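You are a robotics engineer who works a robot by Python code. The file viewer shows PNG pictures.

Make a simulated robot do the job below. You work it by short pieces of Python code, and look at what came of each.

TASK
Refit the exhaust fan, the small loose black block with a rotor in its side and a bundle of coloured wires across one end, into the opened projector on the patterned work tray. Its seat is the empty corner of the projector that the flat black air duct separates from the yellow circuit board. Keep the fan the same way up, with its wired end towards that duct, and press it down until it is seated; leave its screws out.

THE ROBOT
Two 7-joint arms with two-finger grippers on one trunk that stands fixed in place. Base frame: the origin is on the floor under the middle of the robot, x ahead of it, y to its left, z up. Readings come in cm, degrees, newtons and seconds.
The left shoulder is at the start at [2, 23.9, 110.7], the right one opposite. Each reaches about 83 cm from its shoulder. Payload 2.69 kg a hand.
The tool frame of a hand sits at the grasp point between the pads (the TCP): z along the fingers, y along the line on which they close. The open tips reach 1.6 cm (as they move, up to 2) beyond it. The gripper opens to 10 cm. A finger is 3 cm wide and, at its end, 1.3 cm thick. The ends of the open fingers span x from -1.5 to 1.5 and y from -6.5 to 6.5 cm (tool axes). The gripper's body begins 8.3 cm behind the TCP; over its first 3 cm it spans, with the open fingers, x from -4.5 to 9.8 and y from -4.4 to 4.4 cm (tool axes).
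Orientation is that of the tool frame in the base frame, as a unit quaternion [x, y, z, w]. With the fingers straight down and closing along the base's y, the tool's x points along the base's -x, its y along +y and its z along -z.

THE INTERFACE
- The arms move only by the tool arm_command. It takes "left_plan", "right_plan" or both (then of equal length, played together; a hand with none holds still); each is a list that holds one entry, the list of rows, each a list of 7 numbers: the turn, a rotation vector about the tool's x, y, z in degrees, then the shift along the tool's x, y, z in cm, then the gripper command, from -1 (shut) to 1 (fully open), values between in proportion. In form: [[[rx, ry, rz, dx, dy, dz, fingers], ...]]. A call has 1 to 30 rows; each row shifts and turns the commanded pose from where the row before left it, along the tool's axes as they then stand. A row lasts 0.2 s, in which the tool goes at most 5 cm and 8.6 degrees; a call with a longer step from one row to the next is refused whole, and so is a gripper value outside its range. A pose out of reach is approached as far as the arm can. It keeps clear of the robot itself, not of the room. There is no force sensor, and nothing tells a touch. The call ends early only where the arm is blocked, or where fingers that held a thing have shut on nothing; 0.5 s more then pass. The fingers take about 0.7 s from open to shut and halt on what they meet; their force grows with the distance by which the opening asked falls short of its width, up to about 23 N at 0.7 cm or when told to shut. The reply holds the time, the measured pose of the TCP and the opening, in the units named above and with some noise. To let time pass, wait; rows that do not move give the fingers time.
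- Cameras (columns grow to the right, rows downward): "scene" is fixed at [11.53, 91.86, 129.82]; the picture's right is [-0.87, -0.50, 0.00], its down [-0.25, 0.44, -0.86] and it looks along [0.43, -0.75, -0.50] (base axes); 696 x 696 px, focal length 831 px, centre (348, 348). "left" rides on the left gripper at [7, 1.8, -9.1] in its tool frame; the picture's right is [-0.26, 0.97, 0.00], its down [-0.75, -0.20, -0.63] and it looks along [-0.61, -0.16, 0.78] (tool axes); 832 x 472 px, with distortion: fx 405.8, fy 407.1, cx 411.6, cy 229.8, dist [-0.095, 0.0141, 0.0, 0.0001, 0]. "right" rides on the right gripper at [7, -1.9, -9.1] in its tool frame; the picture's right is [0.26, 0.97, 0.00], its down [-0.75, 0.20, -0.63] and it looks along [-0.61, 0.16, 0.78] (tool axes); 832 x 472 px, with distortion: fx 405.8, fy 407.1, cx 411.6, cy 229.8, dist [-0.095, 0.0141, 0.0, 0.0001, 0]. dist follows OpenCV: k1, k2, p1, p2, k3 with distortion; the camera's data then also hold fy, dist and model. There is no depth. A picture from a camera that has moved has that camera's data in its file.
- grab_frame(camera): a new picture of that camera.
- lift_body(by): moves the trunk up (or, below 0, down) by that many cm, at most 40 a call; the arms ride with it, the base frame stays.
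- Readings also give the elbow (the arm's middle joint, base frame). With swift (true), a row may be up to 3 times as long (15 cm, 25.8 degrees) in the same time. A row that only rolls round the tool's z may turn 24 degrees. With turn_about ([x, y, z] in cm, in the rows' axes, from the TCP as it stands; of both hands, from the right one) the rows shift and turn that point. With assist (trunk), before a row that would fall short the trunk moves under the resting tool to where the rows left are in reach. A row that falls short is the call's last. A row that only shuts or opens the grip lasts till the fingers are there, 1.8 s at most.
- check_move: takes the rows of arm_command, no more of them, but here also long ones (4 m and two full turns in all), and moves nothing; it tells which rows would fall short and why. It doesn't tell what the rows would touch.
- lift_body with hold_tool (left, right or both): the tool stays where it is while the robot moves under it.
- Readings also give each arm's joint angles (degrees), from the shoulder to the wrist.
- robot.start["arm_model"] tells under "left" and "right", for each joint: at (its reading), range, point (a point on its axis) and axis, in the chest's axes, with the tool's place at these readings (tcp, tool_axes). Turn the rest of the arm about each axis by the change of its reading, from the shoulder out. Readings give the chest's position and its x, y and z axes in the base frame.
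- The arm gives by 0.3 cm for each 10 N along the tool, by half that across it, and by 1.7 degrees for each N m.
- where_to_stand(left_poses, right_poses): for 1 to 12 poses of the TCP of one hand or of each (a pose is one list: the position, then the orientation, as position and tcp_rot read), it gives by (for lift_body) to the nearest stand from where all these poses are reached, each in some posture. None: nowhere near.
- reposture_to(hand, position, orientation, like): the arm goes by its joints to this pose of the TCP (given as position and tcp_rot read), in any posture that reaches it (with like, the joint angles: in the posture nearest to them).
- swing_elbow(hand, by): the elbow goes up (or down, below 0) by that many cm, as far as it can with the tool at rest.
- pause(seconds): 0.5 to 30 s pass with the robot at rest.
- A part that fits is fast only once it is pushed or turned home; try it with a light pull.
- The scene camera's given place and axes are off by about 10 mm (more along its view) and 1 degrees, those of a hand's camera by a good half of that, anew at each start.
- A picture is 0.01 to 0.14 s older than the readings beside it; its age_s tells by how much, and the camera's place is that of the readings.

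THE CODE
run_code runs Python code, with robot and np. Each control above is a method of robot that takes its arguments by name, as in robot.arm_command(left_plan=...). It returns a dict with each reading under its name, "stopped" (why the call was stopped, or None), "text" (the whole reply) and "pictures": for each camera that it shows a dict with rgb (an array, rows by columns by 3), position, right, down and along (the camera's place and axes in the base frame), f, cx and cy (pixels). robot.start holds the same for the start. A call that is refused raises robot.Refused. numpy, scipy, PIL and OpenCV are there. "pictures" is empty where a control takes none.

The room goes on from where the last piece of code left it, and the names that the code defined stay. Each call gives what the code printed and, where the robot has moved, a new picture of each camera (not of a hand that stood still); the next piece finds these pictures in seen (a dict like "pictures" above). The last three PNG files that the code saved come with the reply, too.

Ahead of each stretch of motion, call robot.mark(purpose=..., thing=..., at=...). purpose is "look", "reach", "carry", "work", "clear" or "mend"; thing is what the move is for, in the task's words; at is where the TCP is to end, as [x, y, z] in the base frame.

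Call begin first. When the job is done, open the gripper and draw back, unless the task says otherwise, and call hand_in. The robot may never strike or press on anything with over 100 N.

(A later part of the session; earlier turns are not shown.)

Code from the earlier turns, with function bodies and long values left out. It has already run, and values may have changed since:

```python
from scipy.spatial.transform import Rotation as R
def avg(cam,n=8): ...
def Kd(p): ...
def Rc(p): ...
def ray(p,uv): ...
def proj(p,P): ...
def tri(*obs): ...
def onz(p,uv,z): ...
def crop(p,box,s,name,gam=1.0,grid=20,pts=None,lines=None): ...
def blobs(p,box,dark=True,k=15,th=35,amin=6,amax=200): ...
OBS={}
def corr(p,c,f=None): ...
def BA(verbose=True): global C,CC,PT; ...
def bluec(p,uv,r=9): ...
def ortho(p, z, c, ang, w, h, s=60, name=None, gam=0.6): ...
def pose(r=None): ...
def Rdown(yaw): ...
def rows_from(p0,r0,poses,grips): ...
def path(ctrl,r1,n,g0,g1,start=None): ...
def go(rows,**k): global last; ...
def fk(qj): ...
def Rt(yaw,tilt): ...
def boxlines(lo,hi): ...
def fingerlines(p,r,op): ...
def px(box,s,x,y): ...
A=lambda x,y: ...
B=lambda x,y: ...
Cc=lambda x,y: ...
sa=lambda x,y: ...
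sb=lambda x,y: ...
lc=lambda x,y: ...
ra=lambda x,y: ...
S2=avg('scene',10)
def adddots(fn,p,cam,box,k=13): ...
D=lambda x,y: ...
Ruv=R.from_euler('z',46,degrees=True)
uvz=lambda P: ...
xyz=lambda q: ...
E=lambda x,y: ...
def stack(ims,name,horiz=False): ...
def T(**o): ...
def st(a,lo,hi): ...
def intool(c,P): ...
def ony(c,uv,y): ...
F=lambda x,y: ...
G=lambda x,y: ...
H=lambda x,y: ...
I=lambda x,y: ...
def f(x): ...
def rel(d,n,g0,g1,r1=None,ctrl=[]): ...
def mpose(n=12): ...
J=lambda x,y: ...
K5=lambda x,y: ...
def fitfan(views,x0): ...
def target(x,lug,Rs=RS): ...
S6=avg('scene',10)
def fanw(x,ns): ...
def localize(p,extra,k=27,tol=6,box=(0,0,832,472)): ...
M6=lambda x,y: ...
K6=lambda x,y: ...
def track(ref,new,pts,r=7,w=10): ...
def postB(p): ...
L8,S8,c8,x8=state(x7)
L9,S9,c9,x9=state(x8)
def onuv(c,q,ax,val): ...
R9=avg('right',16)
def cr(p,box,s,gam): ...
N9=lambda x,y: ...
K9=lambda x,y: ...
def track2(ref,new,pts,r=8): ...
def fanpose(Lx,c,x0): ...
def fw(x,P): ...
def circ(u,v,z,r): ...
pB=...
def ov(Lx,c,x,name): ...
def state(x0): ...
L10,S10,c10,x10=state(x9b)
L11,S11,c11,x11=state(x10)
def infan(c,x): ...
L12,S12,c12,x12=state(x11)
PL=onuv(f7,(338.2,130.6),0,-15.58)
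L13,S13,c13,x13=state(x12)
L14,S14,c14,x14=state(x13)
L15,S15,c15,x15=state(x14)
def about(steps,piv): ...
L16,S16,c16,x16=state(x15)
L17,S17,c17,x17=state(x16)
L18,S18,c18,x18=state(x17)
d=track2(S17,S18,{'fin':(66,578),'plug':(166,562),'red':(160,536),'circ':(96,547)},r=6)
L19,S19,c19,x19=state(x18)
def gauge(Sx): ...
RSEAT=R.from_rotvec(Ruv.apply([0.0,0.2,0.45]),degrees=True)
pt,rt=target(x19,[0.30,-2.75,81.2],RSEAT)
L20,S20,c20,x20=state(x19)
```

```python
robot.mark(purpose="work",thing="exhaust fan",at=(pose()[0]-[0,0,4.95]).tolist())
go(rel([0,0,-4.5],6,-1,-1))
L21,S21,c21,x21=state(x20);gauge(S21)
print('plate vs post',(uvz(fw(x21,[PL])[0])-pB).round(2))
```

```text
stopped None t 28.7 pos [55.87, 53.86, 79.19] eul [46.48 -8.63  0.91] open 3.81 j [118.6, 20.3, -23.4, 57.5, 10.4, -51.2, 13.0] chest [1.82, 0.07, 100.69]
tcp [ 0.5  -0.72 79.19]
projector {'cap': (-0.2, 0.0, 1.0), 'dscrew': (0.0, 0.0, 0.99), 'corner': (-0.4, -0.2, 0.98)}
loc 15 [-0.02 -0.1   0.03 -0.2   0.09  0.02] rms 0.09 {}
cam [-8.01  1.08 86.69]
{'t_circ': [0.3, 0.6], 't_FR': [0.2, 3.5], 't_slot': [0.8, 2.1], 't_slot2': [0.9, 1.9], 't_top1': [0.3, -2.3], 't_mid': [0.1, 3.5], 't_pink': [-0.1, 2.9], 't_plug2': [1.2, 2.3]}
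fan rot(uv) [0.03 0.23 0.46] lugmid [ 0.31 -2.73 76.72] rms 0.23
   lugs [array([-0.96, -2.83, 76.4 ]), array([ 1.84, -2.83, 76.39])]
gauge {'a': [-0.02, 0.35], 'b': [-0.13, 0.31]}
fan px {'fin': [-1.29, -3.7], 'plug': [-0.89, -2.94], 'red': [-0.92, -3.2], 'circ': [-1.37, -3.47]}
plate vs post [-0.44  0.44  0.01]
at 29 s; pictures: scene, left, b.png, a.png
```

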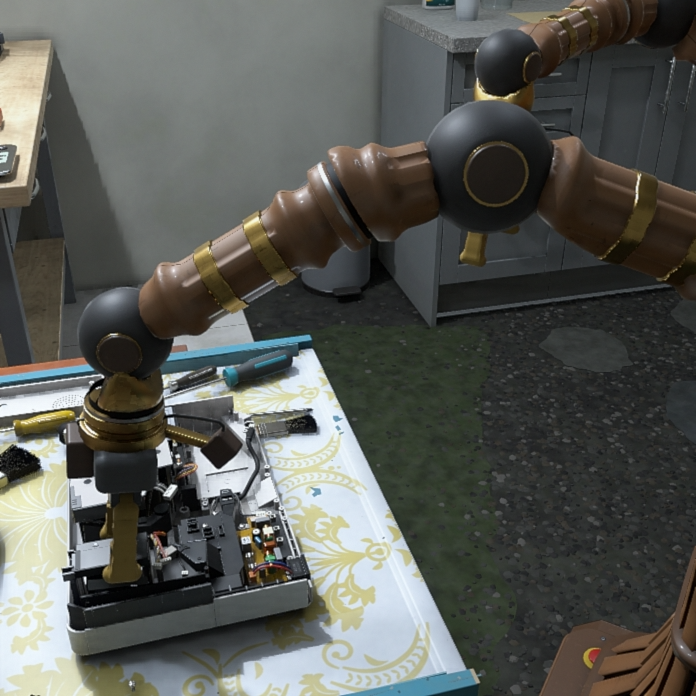

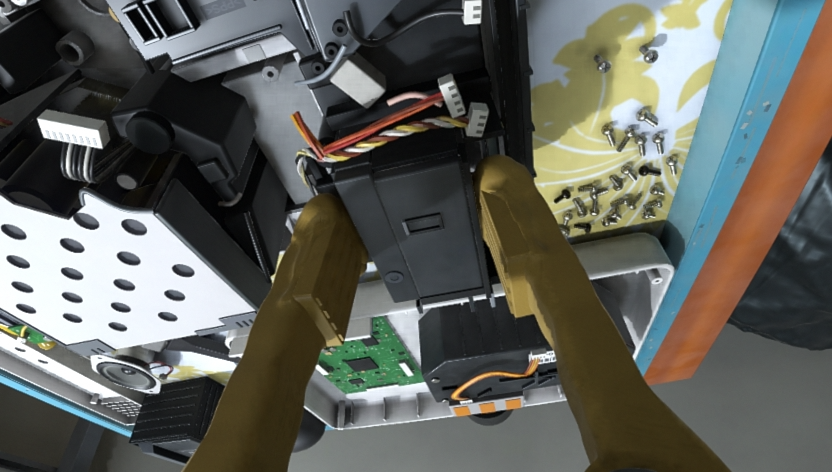

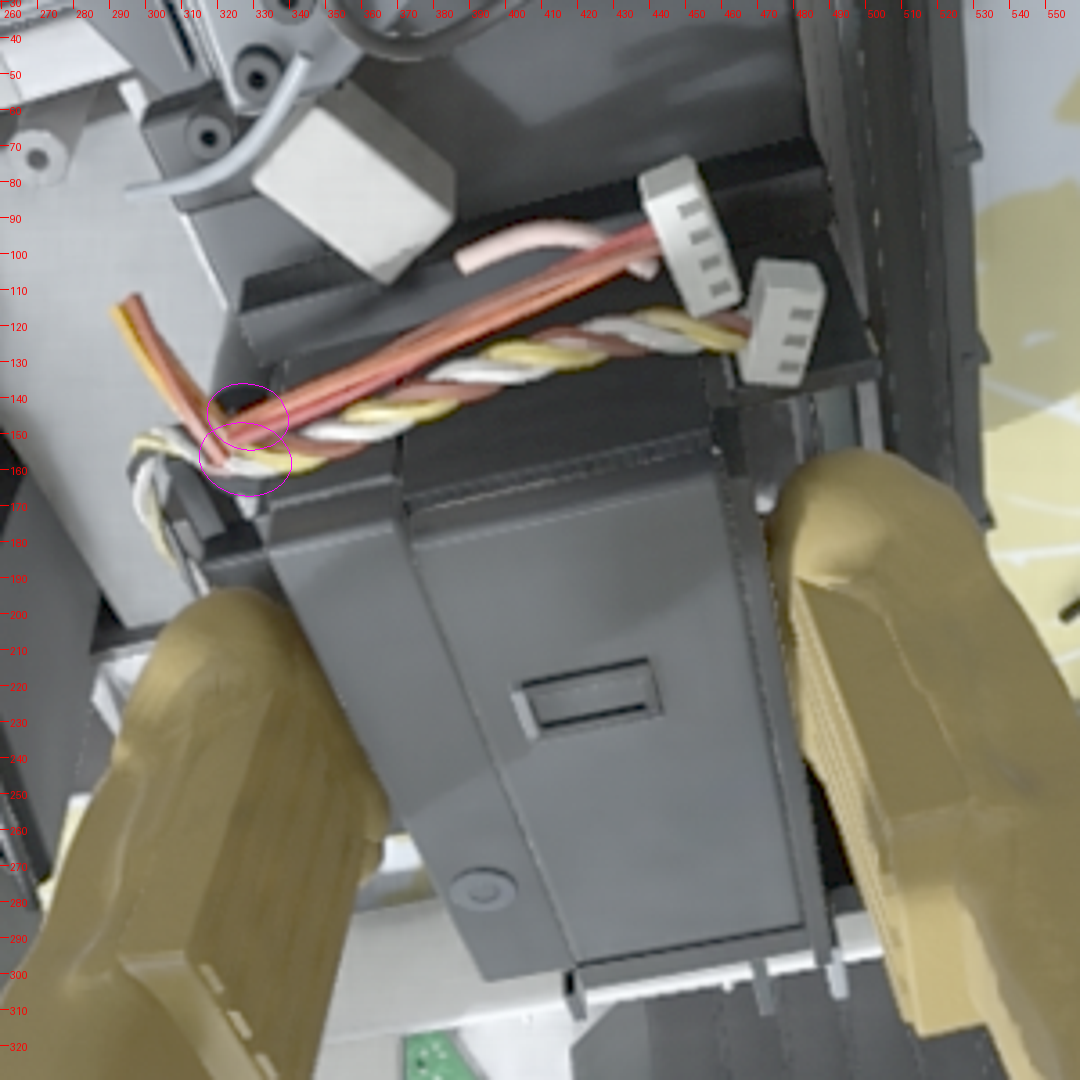

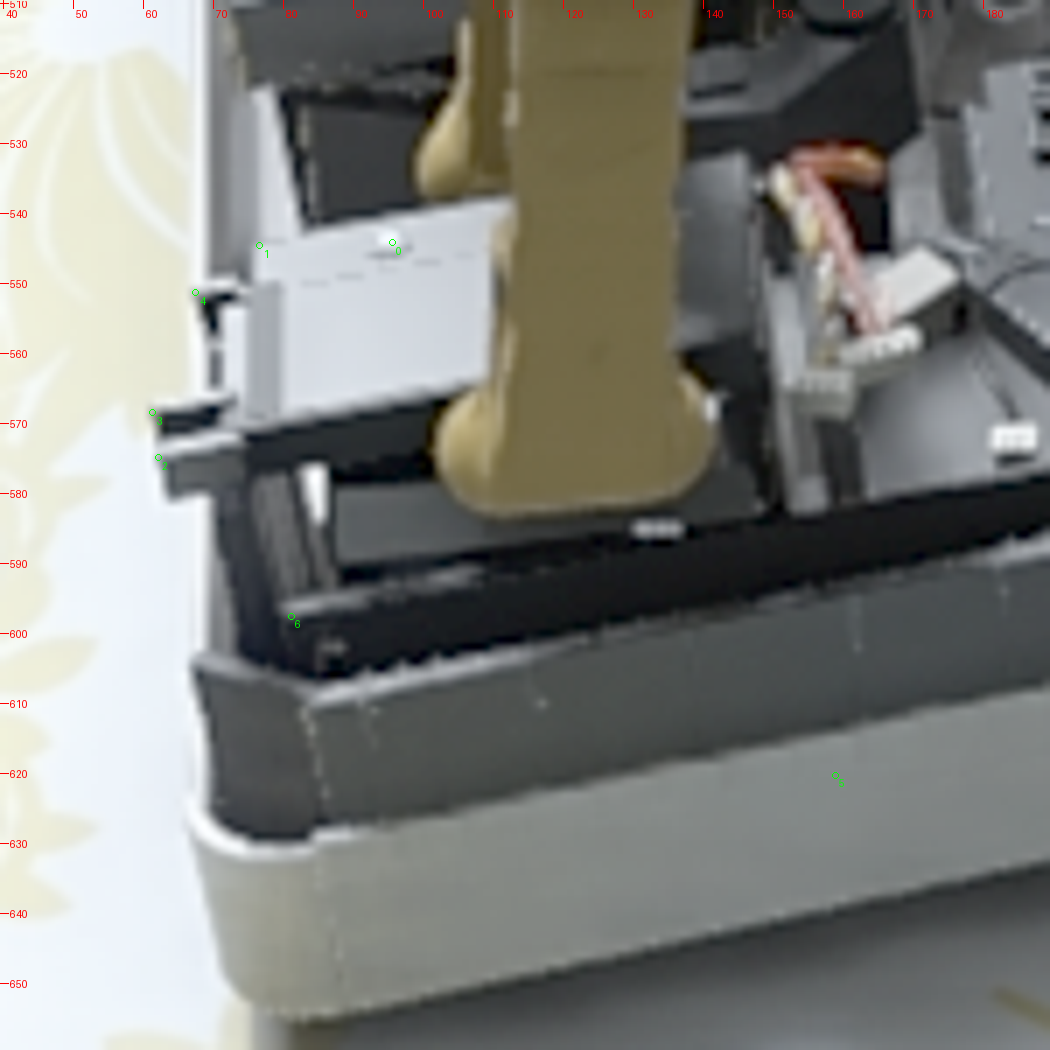

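```python
R21=avg('right',10)
def rg(ref=None):
    Rx=avg('right',10);d=track2(R21,Rx,{'tile':(316,80),'tape':(272,396),'dot':tuple(OBS['dot12']['R2']),'chip':(695,208)},r=10)
    print('rgauge',{k:v.round(2).tolist() for k,v in d.items()});return Rx
go(rel([0,0,-0.55],2,-1,-1))
L22,S22,c22,x22=state(x21);gauge(S22);R22=rg()
print({k:v.round(2).tolist() for k,v in track2(R21,R9,{'tile':(316,80),'tape':(272,396),'dot':tuple(OBS['dot12']['R2']),'chip':(695,208)},r=10).items()})
```

```text
stopped None t 29.4 pos [55.86, 53.7, 78.75] eul [46.61 -8.73  1.12] open 3.81 j [117.9, 20.4, -23.2, 57.0, 10.5, -51.2, 13.1] chest [1.77, -0.03, 100.52]
tcp [ 0.38 -0.83 78.75]
projector {'cap': (-0.2, 0.0, 1.0), 'dscrew': (0.0, 0.0, 0.99), 'corner': (-0.4, -0.2, 0.98)}
loc 14 [ 0.01 -0.16 -0.05 -0.08  0.03  0.  ] rms 0.09 {}
cam [-7.99  1.03 86.39]
{'t_circ': [0.3, 0.7], 't_FR': [0.2, 3.4], 't_slot': [0.9, 2.1], 't_slot2': [0.9, 1.9], 't_top1': [0.2, -1.8], 't_mid': [0.1, 3.4], 't_pink': [0.7, 2.6], 't_plug2': [1.3, 2.3]}
fan rot(uv) [0.22 0.14 0.45] lugmid [ 0.32 -2.74 76.39] rms 0.22
   lugs [array([-0.95, -2.84, 76.08]), array([ 1.85, -2.84, 76.07])]
gauge {'a': [0.16, 0.3], 'b': [0.0, 0.26]}
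fan px {'fin': [-0.69, -0.9], 'plug': [-0.65, -0.61], 'red': [-0.62, -0.66], 'circ': [-0.71, -0.77]}
rgauge {'tile': [0.03, -0.03], 'tape': [0.15, -0.17], 'dot': [-0.26, -0.08], 'chip': [-0.19, 0.06]}
{'tile': [0.09, -0.34], 'tape': [0.48, -0.97], 'dot': [-1.16, -0.85], 'chip': [-0.82, 0.1]}
at 29 s; pictures: scene, left, b.png, a.png
```

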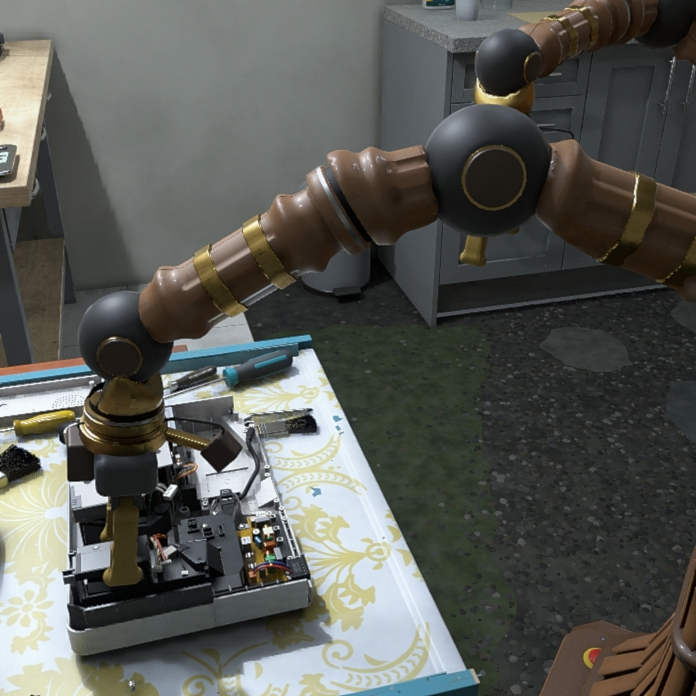

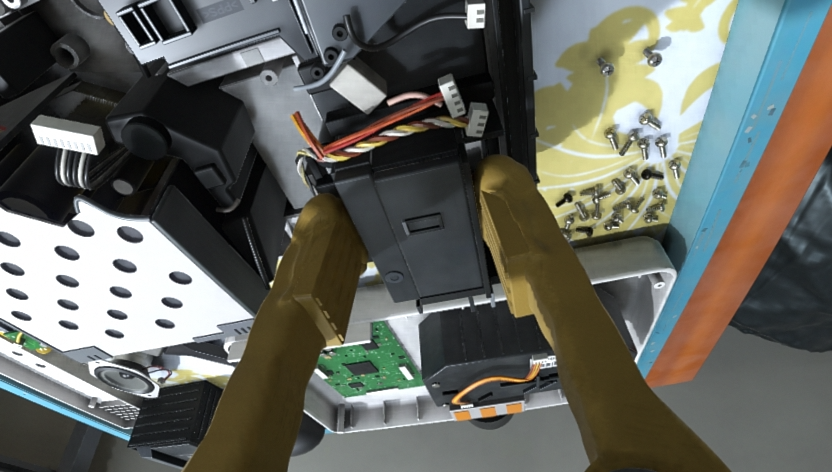

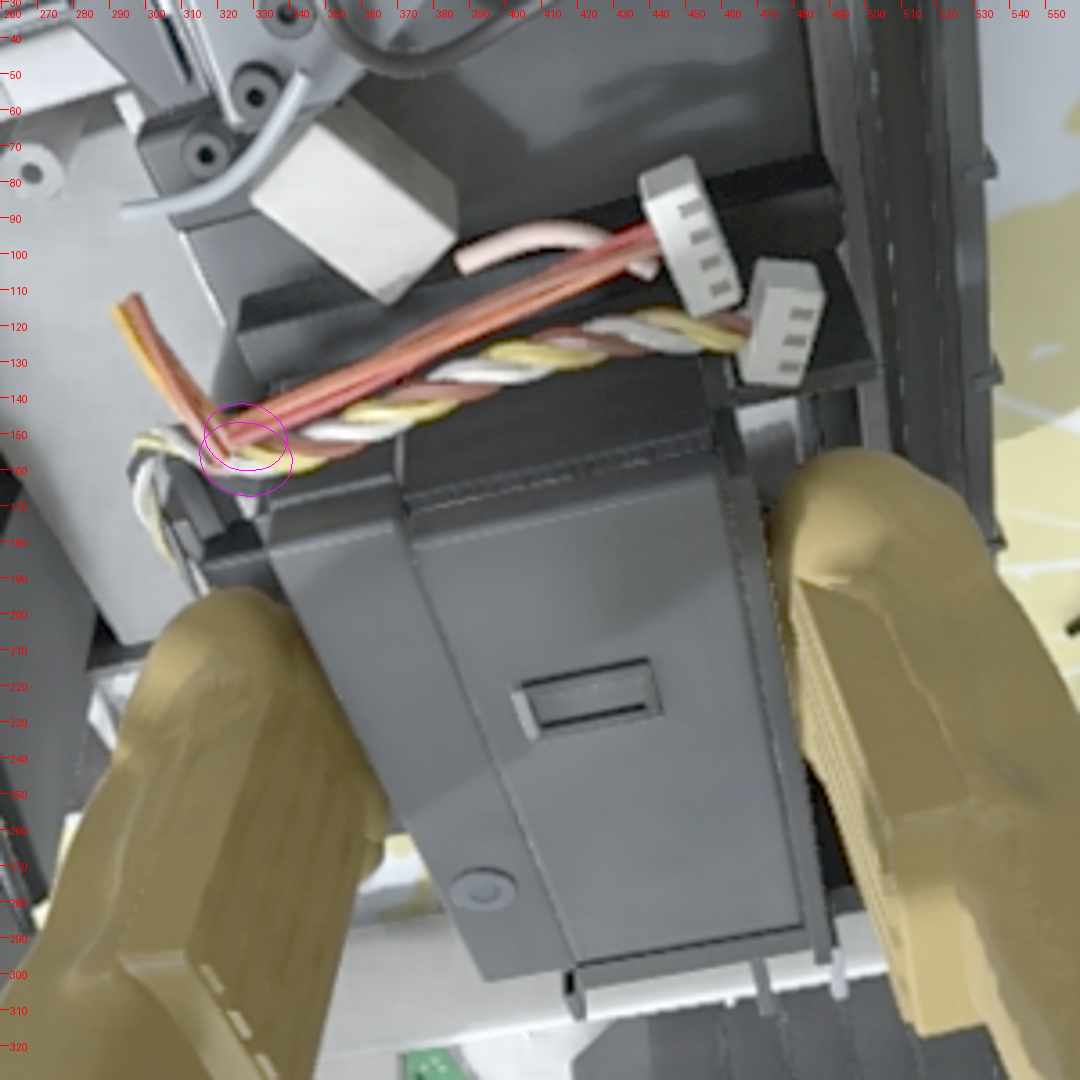

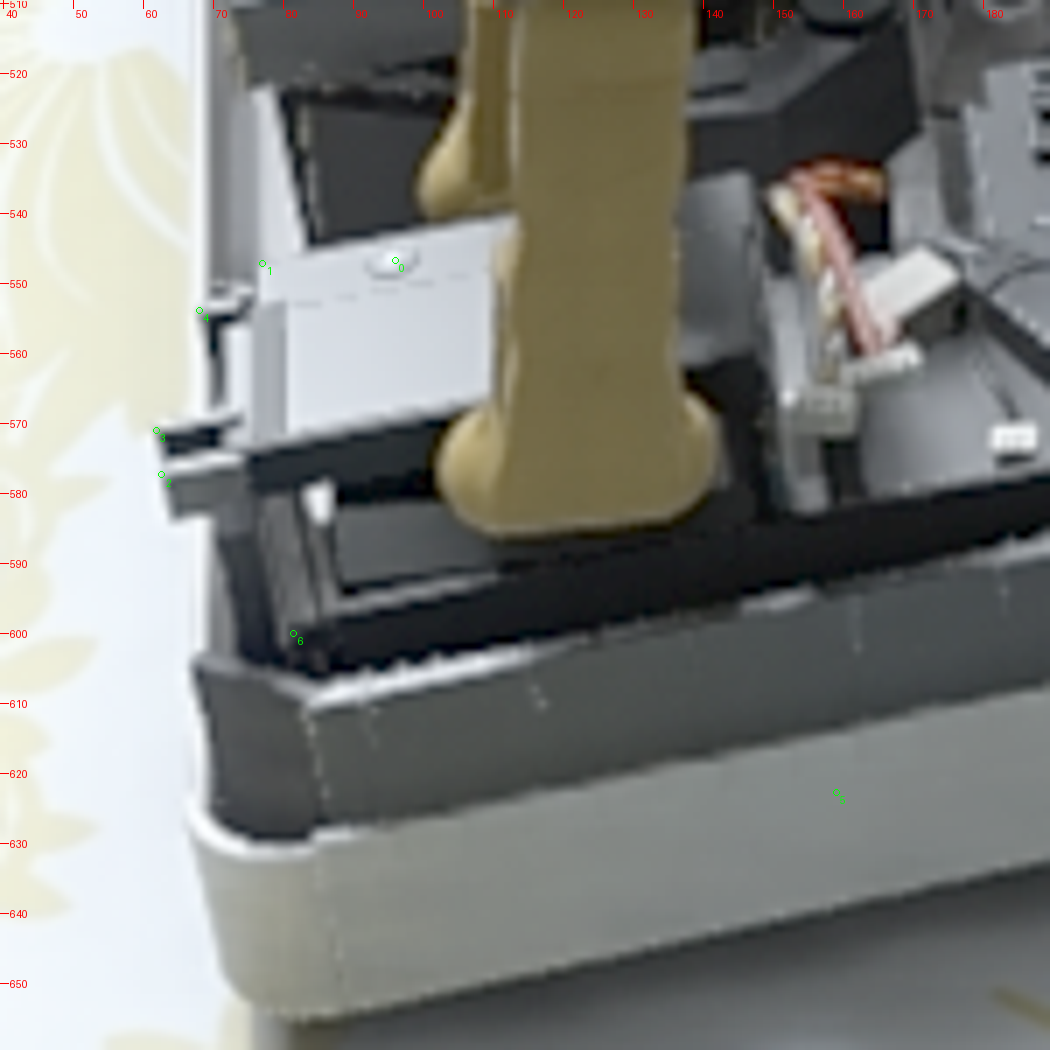

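```python
go(rel([-0.08,0.02,-1.3],4,-1,-1)+[[0,0,0,0,0,0,-1]])
L23,S23,c23,x23=state(x22);gauge(S23);R23=rg()
```

```text
stopped None t 30.4 pos [55.75, 53.81, 78.75] eul [46.47 -9.04  0.99] open 3.81 j [117.6, 20.4, -23.1, 57.0, 10.5, -50.6, 13.1] chest [1.71, -0.16, 100.64]
tcp [ 0.38 -0.67 78.75]
projector {'cap': (-0.2, 0.0, 0.99), 'dscrew': (0.0, 0.2, 0.99), 'corner': (-0.6, -0.2, 0.97)}
loc 14 [-0.04 -0.17  0.11 -0.02  0.04 -0.05] rms 0.11 {}
cam [-8.1   1.05 86.24]
{'t_circ': [0.5, 0.4], 't_FR': [0.2, 3.8], 't_slot': [1.0, 2.2], 't_slot2': [0.9, 2.1], 't_top1': [0.3, -2.5], 't_mid': [0.4, 3.8], 't_pink': [1.2, 2.9], 't_plug2': [1.5, 2.8]}
fan rot(uv) [0.25 0.12 0.39] lugmid [ 0.26 -2.74 76.31] rms 0.31
   lugs [array([-1.  , -2.84, 75.99]), array([ 1.8 , -2.84, 75.98])]
gauge {'a': [1.65, -0.06], 'b': [1.58, -0.09]}
fan px {'fin': [0.08, -0.13], 'plug': [0.14, -0.09], 'red': [0.1, -0.01], 'circ': [-0.12, -0.05]}
rgauge {'tile': [0.0, -0.24], 'tape': [0.35, -0.84], 'dot': [-1.18, -0.6], 'chip': [-0.78, 0.4]}
at 30 s; pictures: scene, b.png, a.png
```

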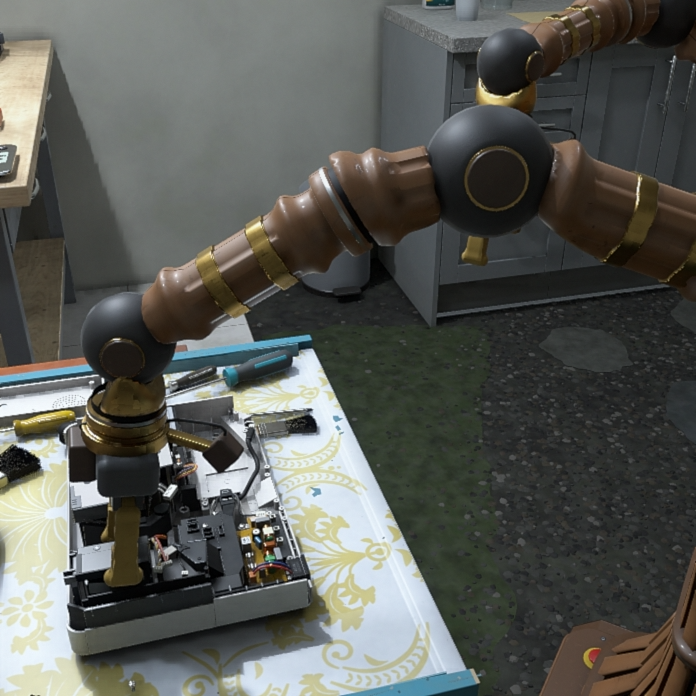

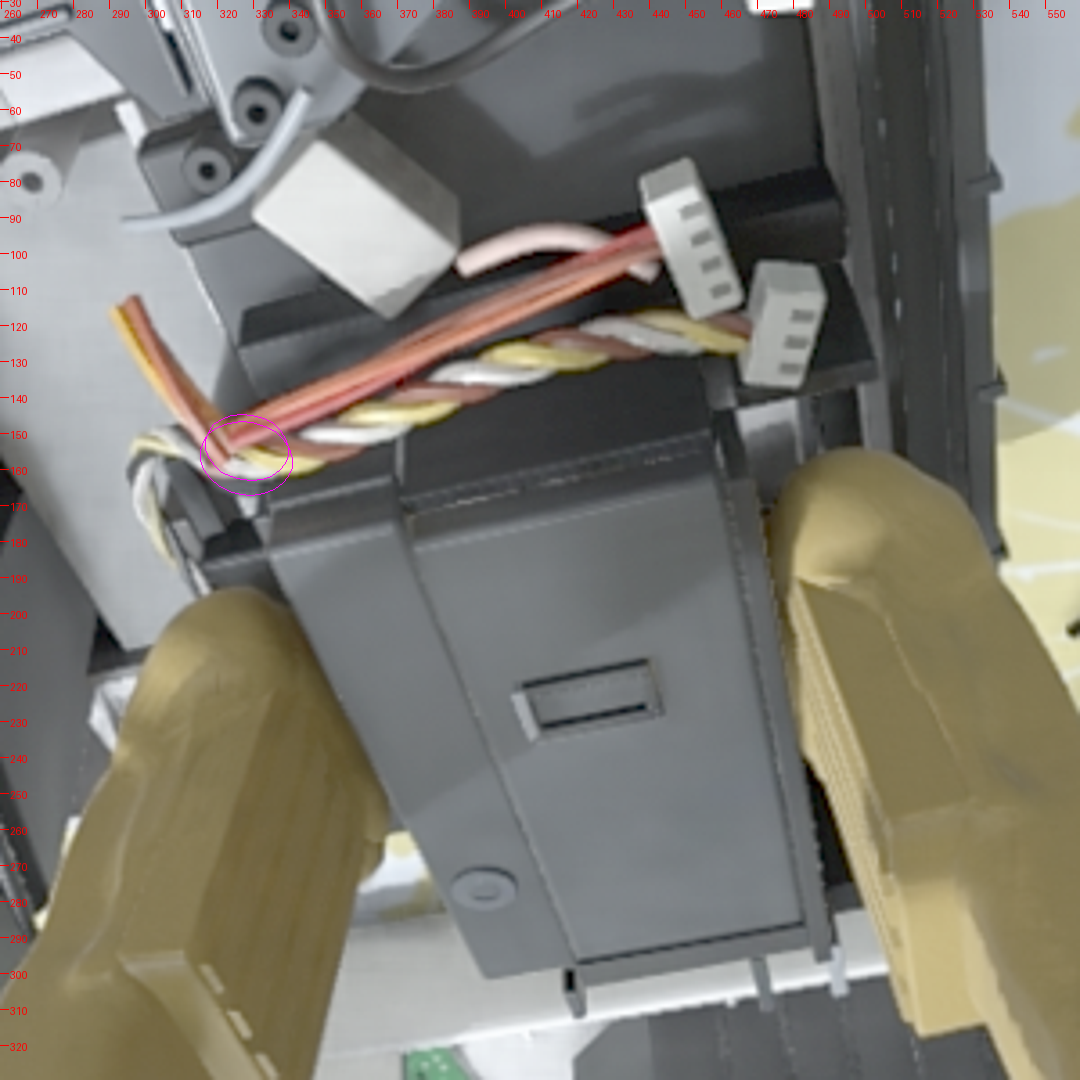

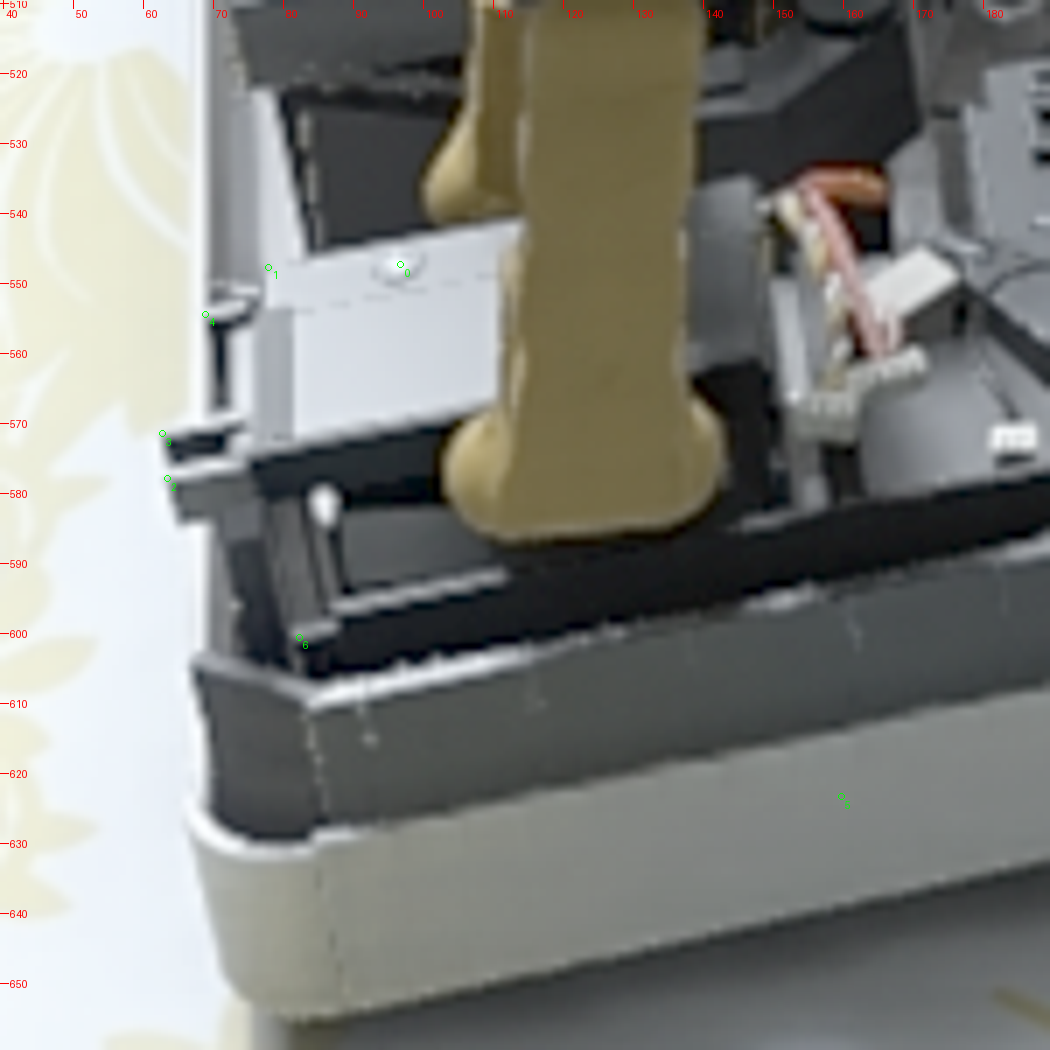

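```python
robot.mark(purpose="work",thing="exhaust fan",at=pose()[0].tolist())
p,r=pose()
go(rows_from(p,r,[(p+Ruv.apply([0.02*z/1.6,0,z]),r) for z in(0.45,0.95,1.3,1.5,1.6)],[-1]*5))
L24,S24,c24,x24=state(x23);gauge(S24);R24=rg()
```

```text
stopped None t 31.7 pos [55.82, 53.75, 79.05] eul [46.58 -8.67  1.01] open 3.81 j [118.4, 20.2, -23.3, 57.6, 10.3, -51.1, 13.3] chest [1.75, 0.01, 100.68]
tcp [ 0.39 -0.76 79.05]
projector {'cap': (-0.2, 0.0, 0.99), 'dscrew': (0.0, 0.0, 0.99), 'corner': (-0.6, -0.2, 0.97)}
loc 15 [-0.05 -0.12 -0.03 -0.19  0.14  0.03] rms 0.09 {}
cam [-8.09  1.01 86.54]
{'t_circ': [0.3, 0.5], 't_FR': [0.2, 3.6], 't_slot': [0.9, 2.2], 't_slot2': [0.8, 2.1], 't_top1': [0.4, -2.4], 't_mid': [0.3, 3.6], 't_pink': [0.7, 2.9], 't_plug2': [1.4, 2.6]}
fan rot(uv) [0.33 0.35 0.5 ] lugmid [ 0.23 -2.75 76.55] rms 0.26
   lugs [array([-1.04, -2.84, 76.24]), array([ 1.76, -2.84, 76.22])]
gauge {'a': [0.14, 0.24], 'b': [0.06, 0.13]}
fan px {'fin': [-0.04, -2.1], 'plug': [-0.0, -1.92], 'red': [0.0, -2.01], 'circ': [-0.07, -2.01]}
rgauge {'tile': [0.06, -0.04], 'tape': [0.06, -0.24], 'dot': [-0.37, -0.13], 'chip': [-0.31, -0.01]}
at 32 s; pictures: scene, b.png, a.png
```

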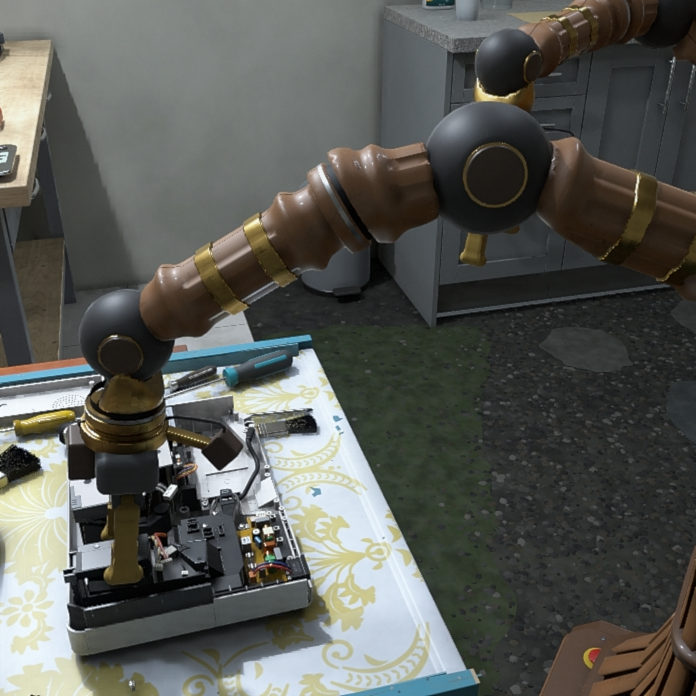

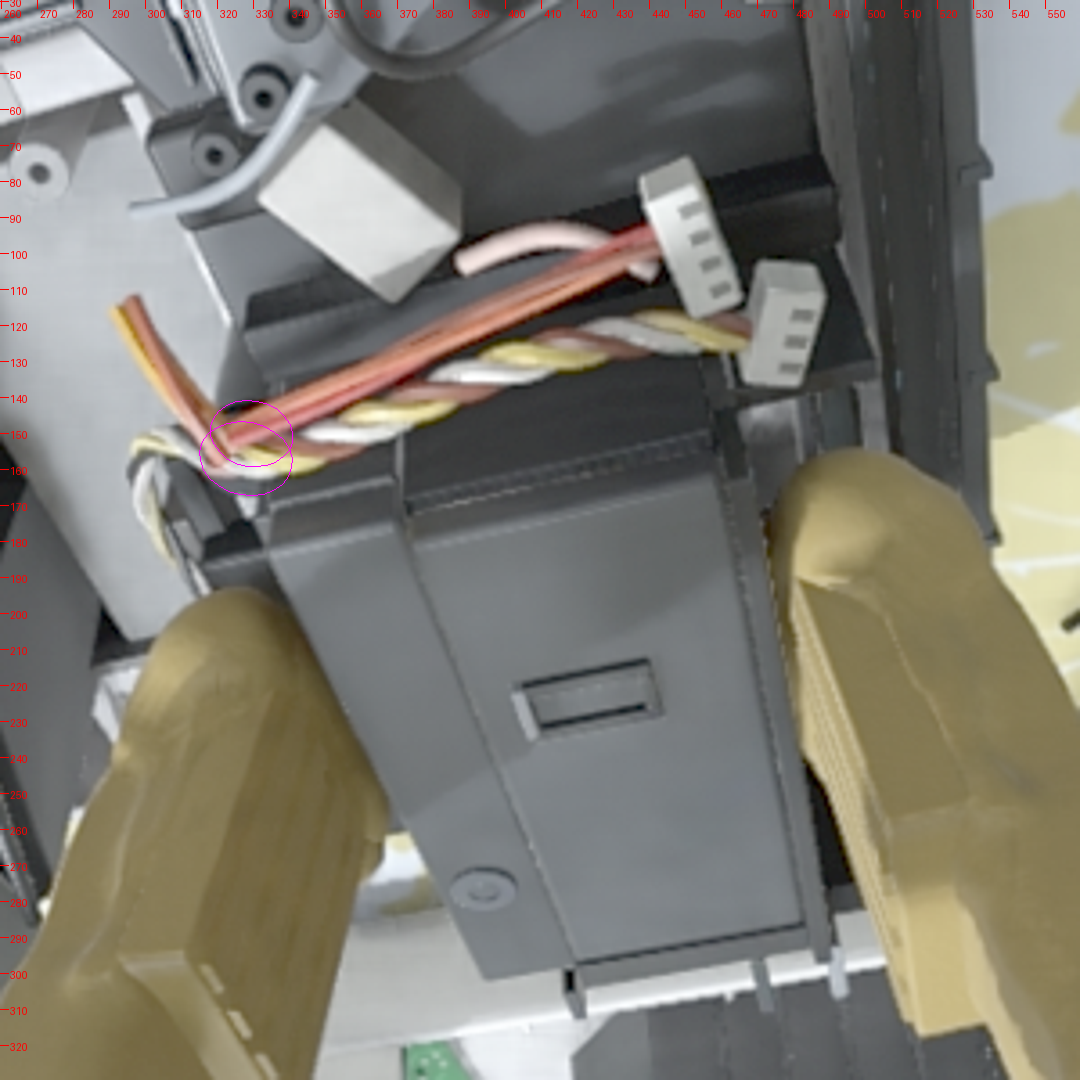

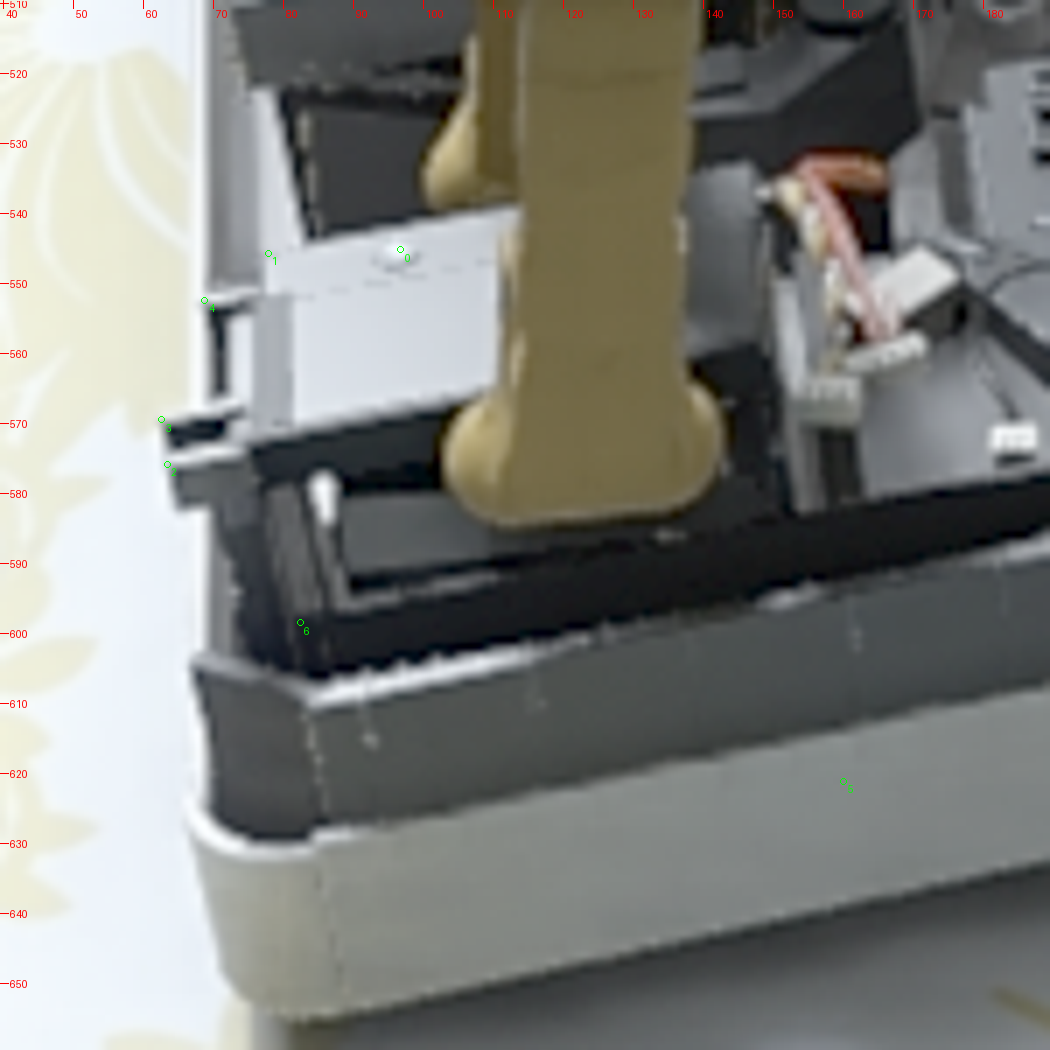

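```python
pt,rt=target(x24,[0.38,-2.74,82.9],R.from_rotvec(Ruv.apply([0.2,0.15,0.45]),degrees=True))
robot.mark(purpose="mend",thing="exhaust fan",at=pt.tolist())
go(path([pose()[0]+[0,0,2.5],pt],rt,6,-1,-1))
L25,S25,c25,x25=state(x24)
for n,Sx in[(16,S16),(17,S17),(18,S18),(22,S22),(23,S23)]:
    d=track2(S18,Sx,{'fin':(66,578),'plug':(166,562),'red':(160,536),'circ':(96,547),'wall':(84,628),'cap':OBS['cap']['S0']},r=6);print(n,{k:v.round(2).tolist() for k,v in d.items()})
```

```text
stopped None t 33.6 pos [55.84, 53.99, 85.24] eul [46.49 -9.05  0.73] open 3.81 j [124.4, 19.5, -25.2, 56.3, 8.9, -57.4, 13.4] chest [1.77, 0.01, 100.69]
tcp [ 0.58 -0.61 85.24]
projector {'cap': (-0.2, 0.0, 0.99), 'dscrew': (0.0, 0.0, 0.99), 'corner': (-0.4, -0.2, 0.99)}
loc 19 [ 0.02 -0.08  0.07 -0.12  0.19  0.08] rms 0.08 {}
cam [-7.89  1.13 92.7 ]
{'t_circ': [0.3, 0.5], 't_FR': [0.3, 3.7], 't_slot': [0.9, 2.3], 't_slot2': [0.8, 2.1], 't_top1': [0.3, -2.4], 't_mid': [0.3, 3.8], 't_pink': [-0.1, 3.1], 't_plug2': [1.3, 2.6]}
fan rot(uv) [0.06 0.08 0.52] lugmid [ 0.48 -2.68 82.77] rms 0.23
   lugs [array([-0.79, -2.78, 82.45]), array([ 2.01, -2.78, 82.45])]
16 {'fin': [-0.36, 0.3], 'plug': [-0.34, 0.05], 'red': [-0.34, 0.05], 'circ': [-0.33, 0.13], 'wall': [-0.04, 0.02], 'cap': [0.02, -0.01]}
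17 {'fin': [-0.07, 0.09], 'plug': [-0.1, 0.03], 'red': [-0.08, 0.06], 'circ': [0.06, 0.05], 'wall': [-0.04, 0.01], 'cap': [0.0, 0.0]}
18 {'fin': [0.0, 0.0], 'plug': [0.0, 0.0], 'red': [0.0, 0.0], 'circ': [0.0, 0.0], 'wall': [0.0, 0.0], 'cap': [0.0, 0.0]}
22 {'fin': [-0.79, -0.8], 'plug': [-0.76, -0.6], 'red': [-0.76, -0.65], 'circ': [-0.78, -0.68], 'wall': [0.0, 0.0], 'cap': [-0.02, 0.01]}
23 {'fin': [-0.01, -0.02], 'plug': [-0.02, -0.07], 'red': [-0.01, 0.03], 'circ': [-0.06, 0.0], 'wall': [-0.09, 0.02], 'cap': [-0.02, 0.03]}
at 34 s; pictures: scene, left, b.png, a.png
```

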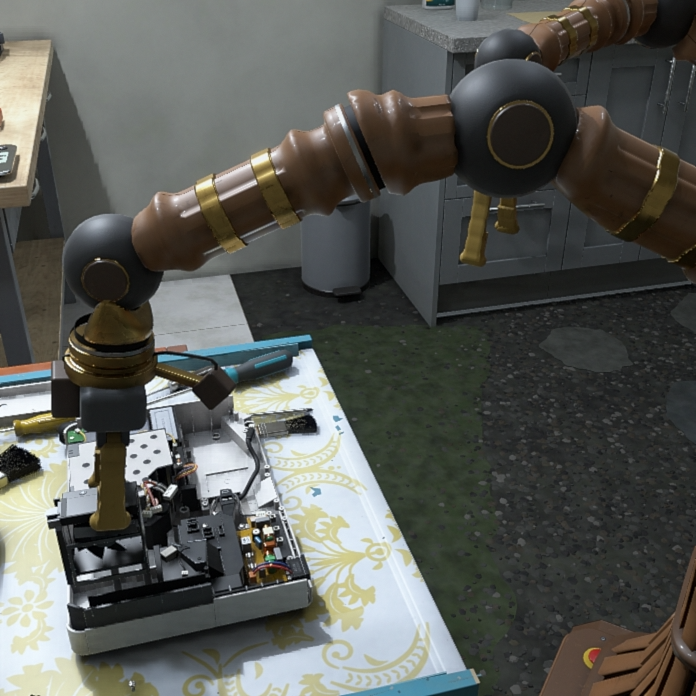

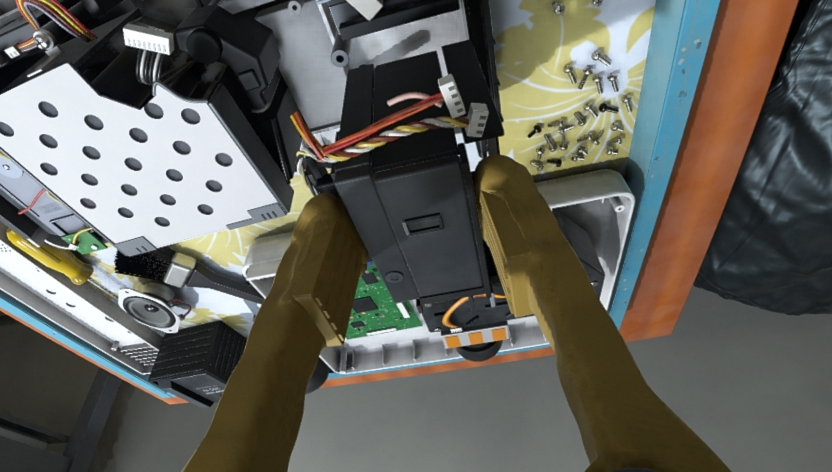

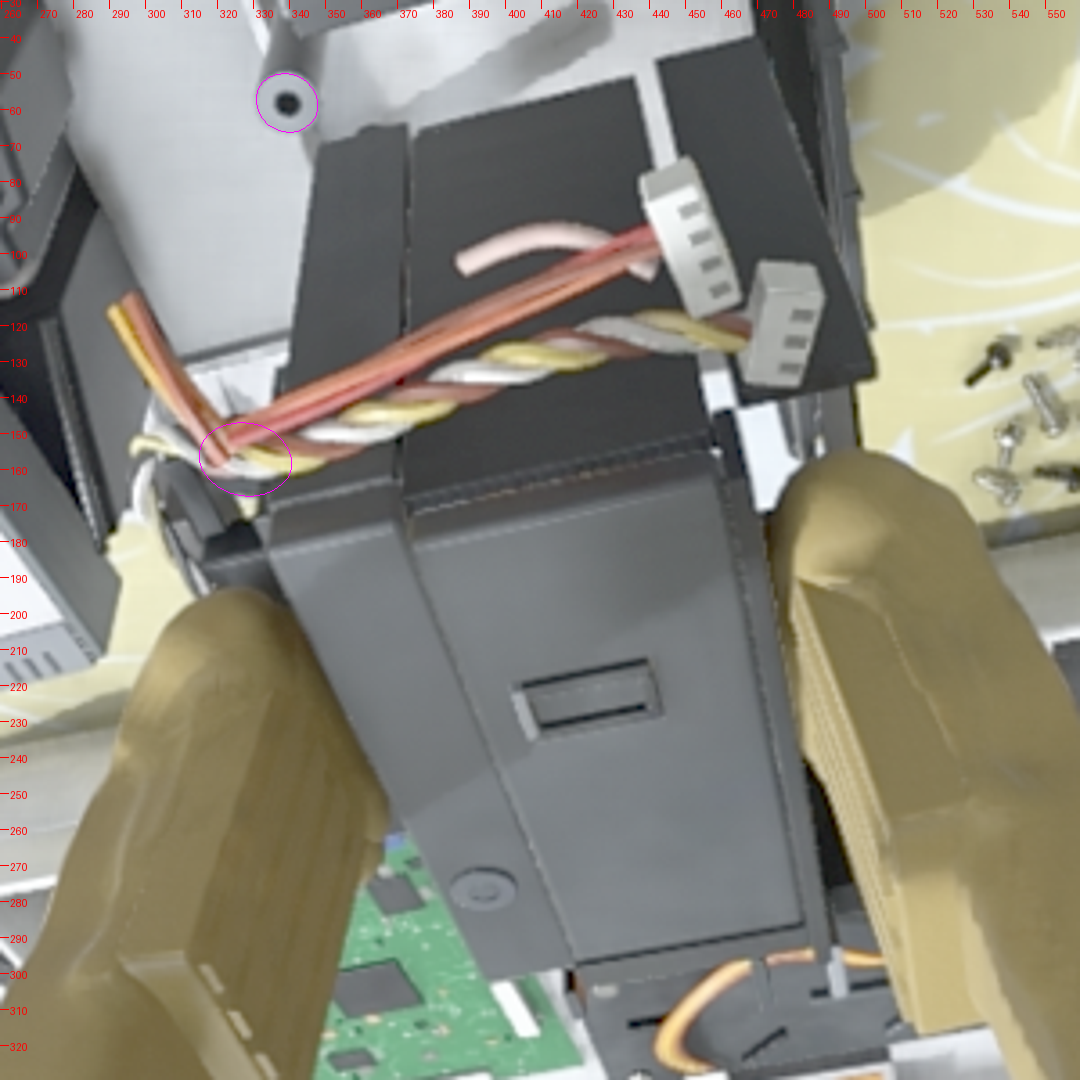

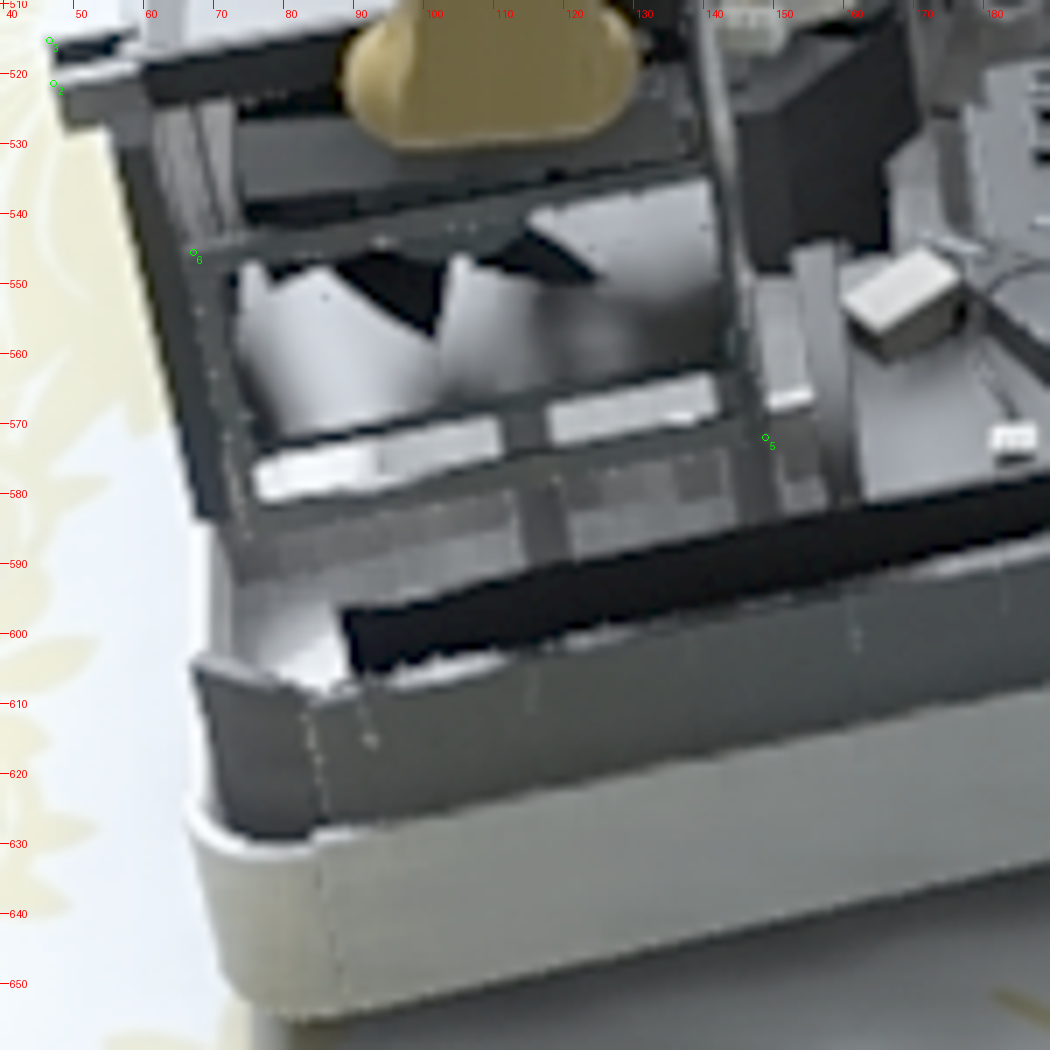

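```python
robot.mark(purpose="work",thing="exhaust fan",at=(pose()[0]+Ruv.apply([-0.15,-0.06,-6.45])).tolist())
go(rel([-0.11,-0.05,-5.95],7,-1,-1,ctrl=[[-0.1,-0.05,-2.9]]))
L26,S26,c26,x26=state(x25);gauge(S26);R26=rg()
```

```text
stopped None t 35.5 pos [55.95, 53.75, 79.31] eul [46.49 -9.16  0.69] open 3.81 j [119.0, 20.3, -23.1, 58.0, 9.9, -50.6, 13.3] chest [1.77, 0.01, 100.69]
tcp [ 0.48 -0.86 79.31]
projector {'cap': (-0.2, 0.0, 0.99), 'dscrew': (0.0, 0.0, 0.99), 'corner': (-0.6, -0.2, 0.97)}
loc 16 [-0.07 -0.12  0.04 -0.05  0.07  0.05] rms 0.09 {}
cam [-8.07  1.   86.8 ]
{'t_circ': [0.3, 0.5], 't_FR': [0.2, 3.7], 't_slot': [0.9, 2.2], 't_slot2': [0.8, 2.1], 't_top1': [0.4, -2.8], 't_mid': [0.2, 3.8], 't_pink': [-0.1, 3.2], 't_plug2': [1.3, 2.6]}
fan rot(uv) [0.03 0.12 0.49] lugmid [ 0.3  -2.82 76.88] rms 0.28
   lugs [array([-0.96, -2.92, 76.57]), array([ 1.84, -2.92, 76.56])]
gauge {'a': [-0.02, 0.36], 'b': [-0.12, 0.32]}
fan px {'fin': [-1.56, -5.77], 'plug': [-1.24, -5.0], 'red': [-1.12, -5.01], 'circ': [-1.59, -5.44]}
rgauge {'tile': [0.02, 0.0], 'tape': [0.08, -0.05], 'dot': [-0.03, -0.02], 'chip': [0.0, 0.0]}
at 35 s; pictures: scene, left, b.png, a.png
```

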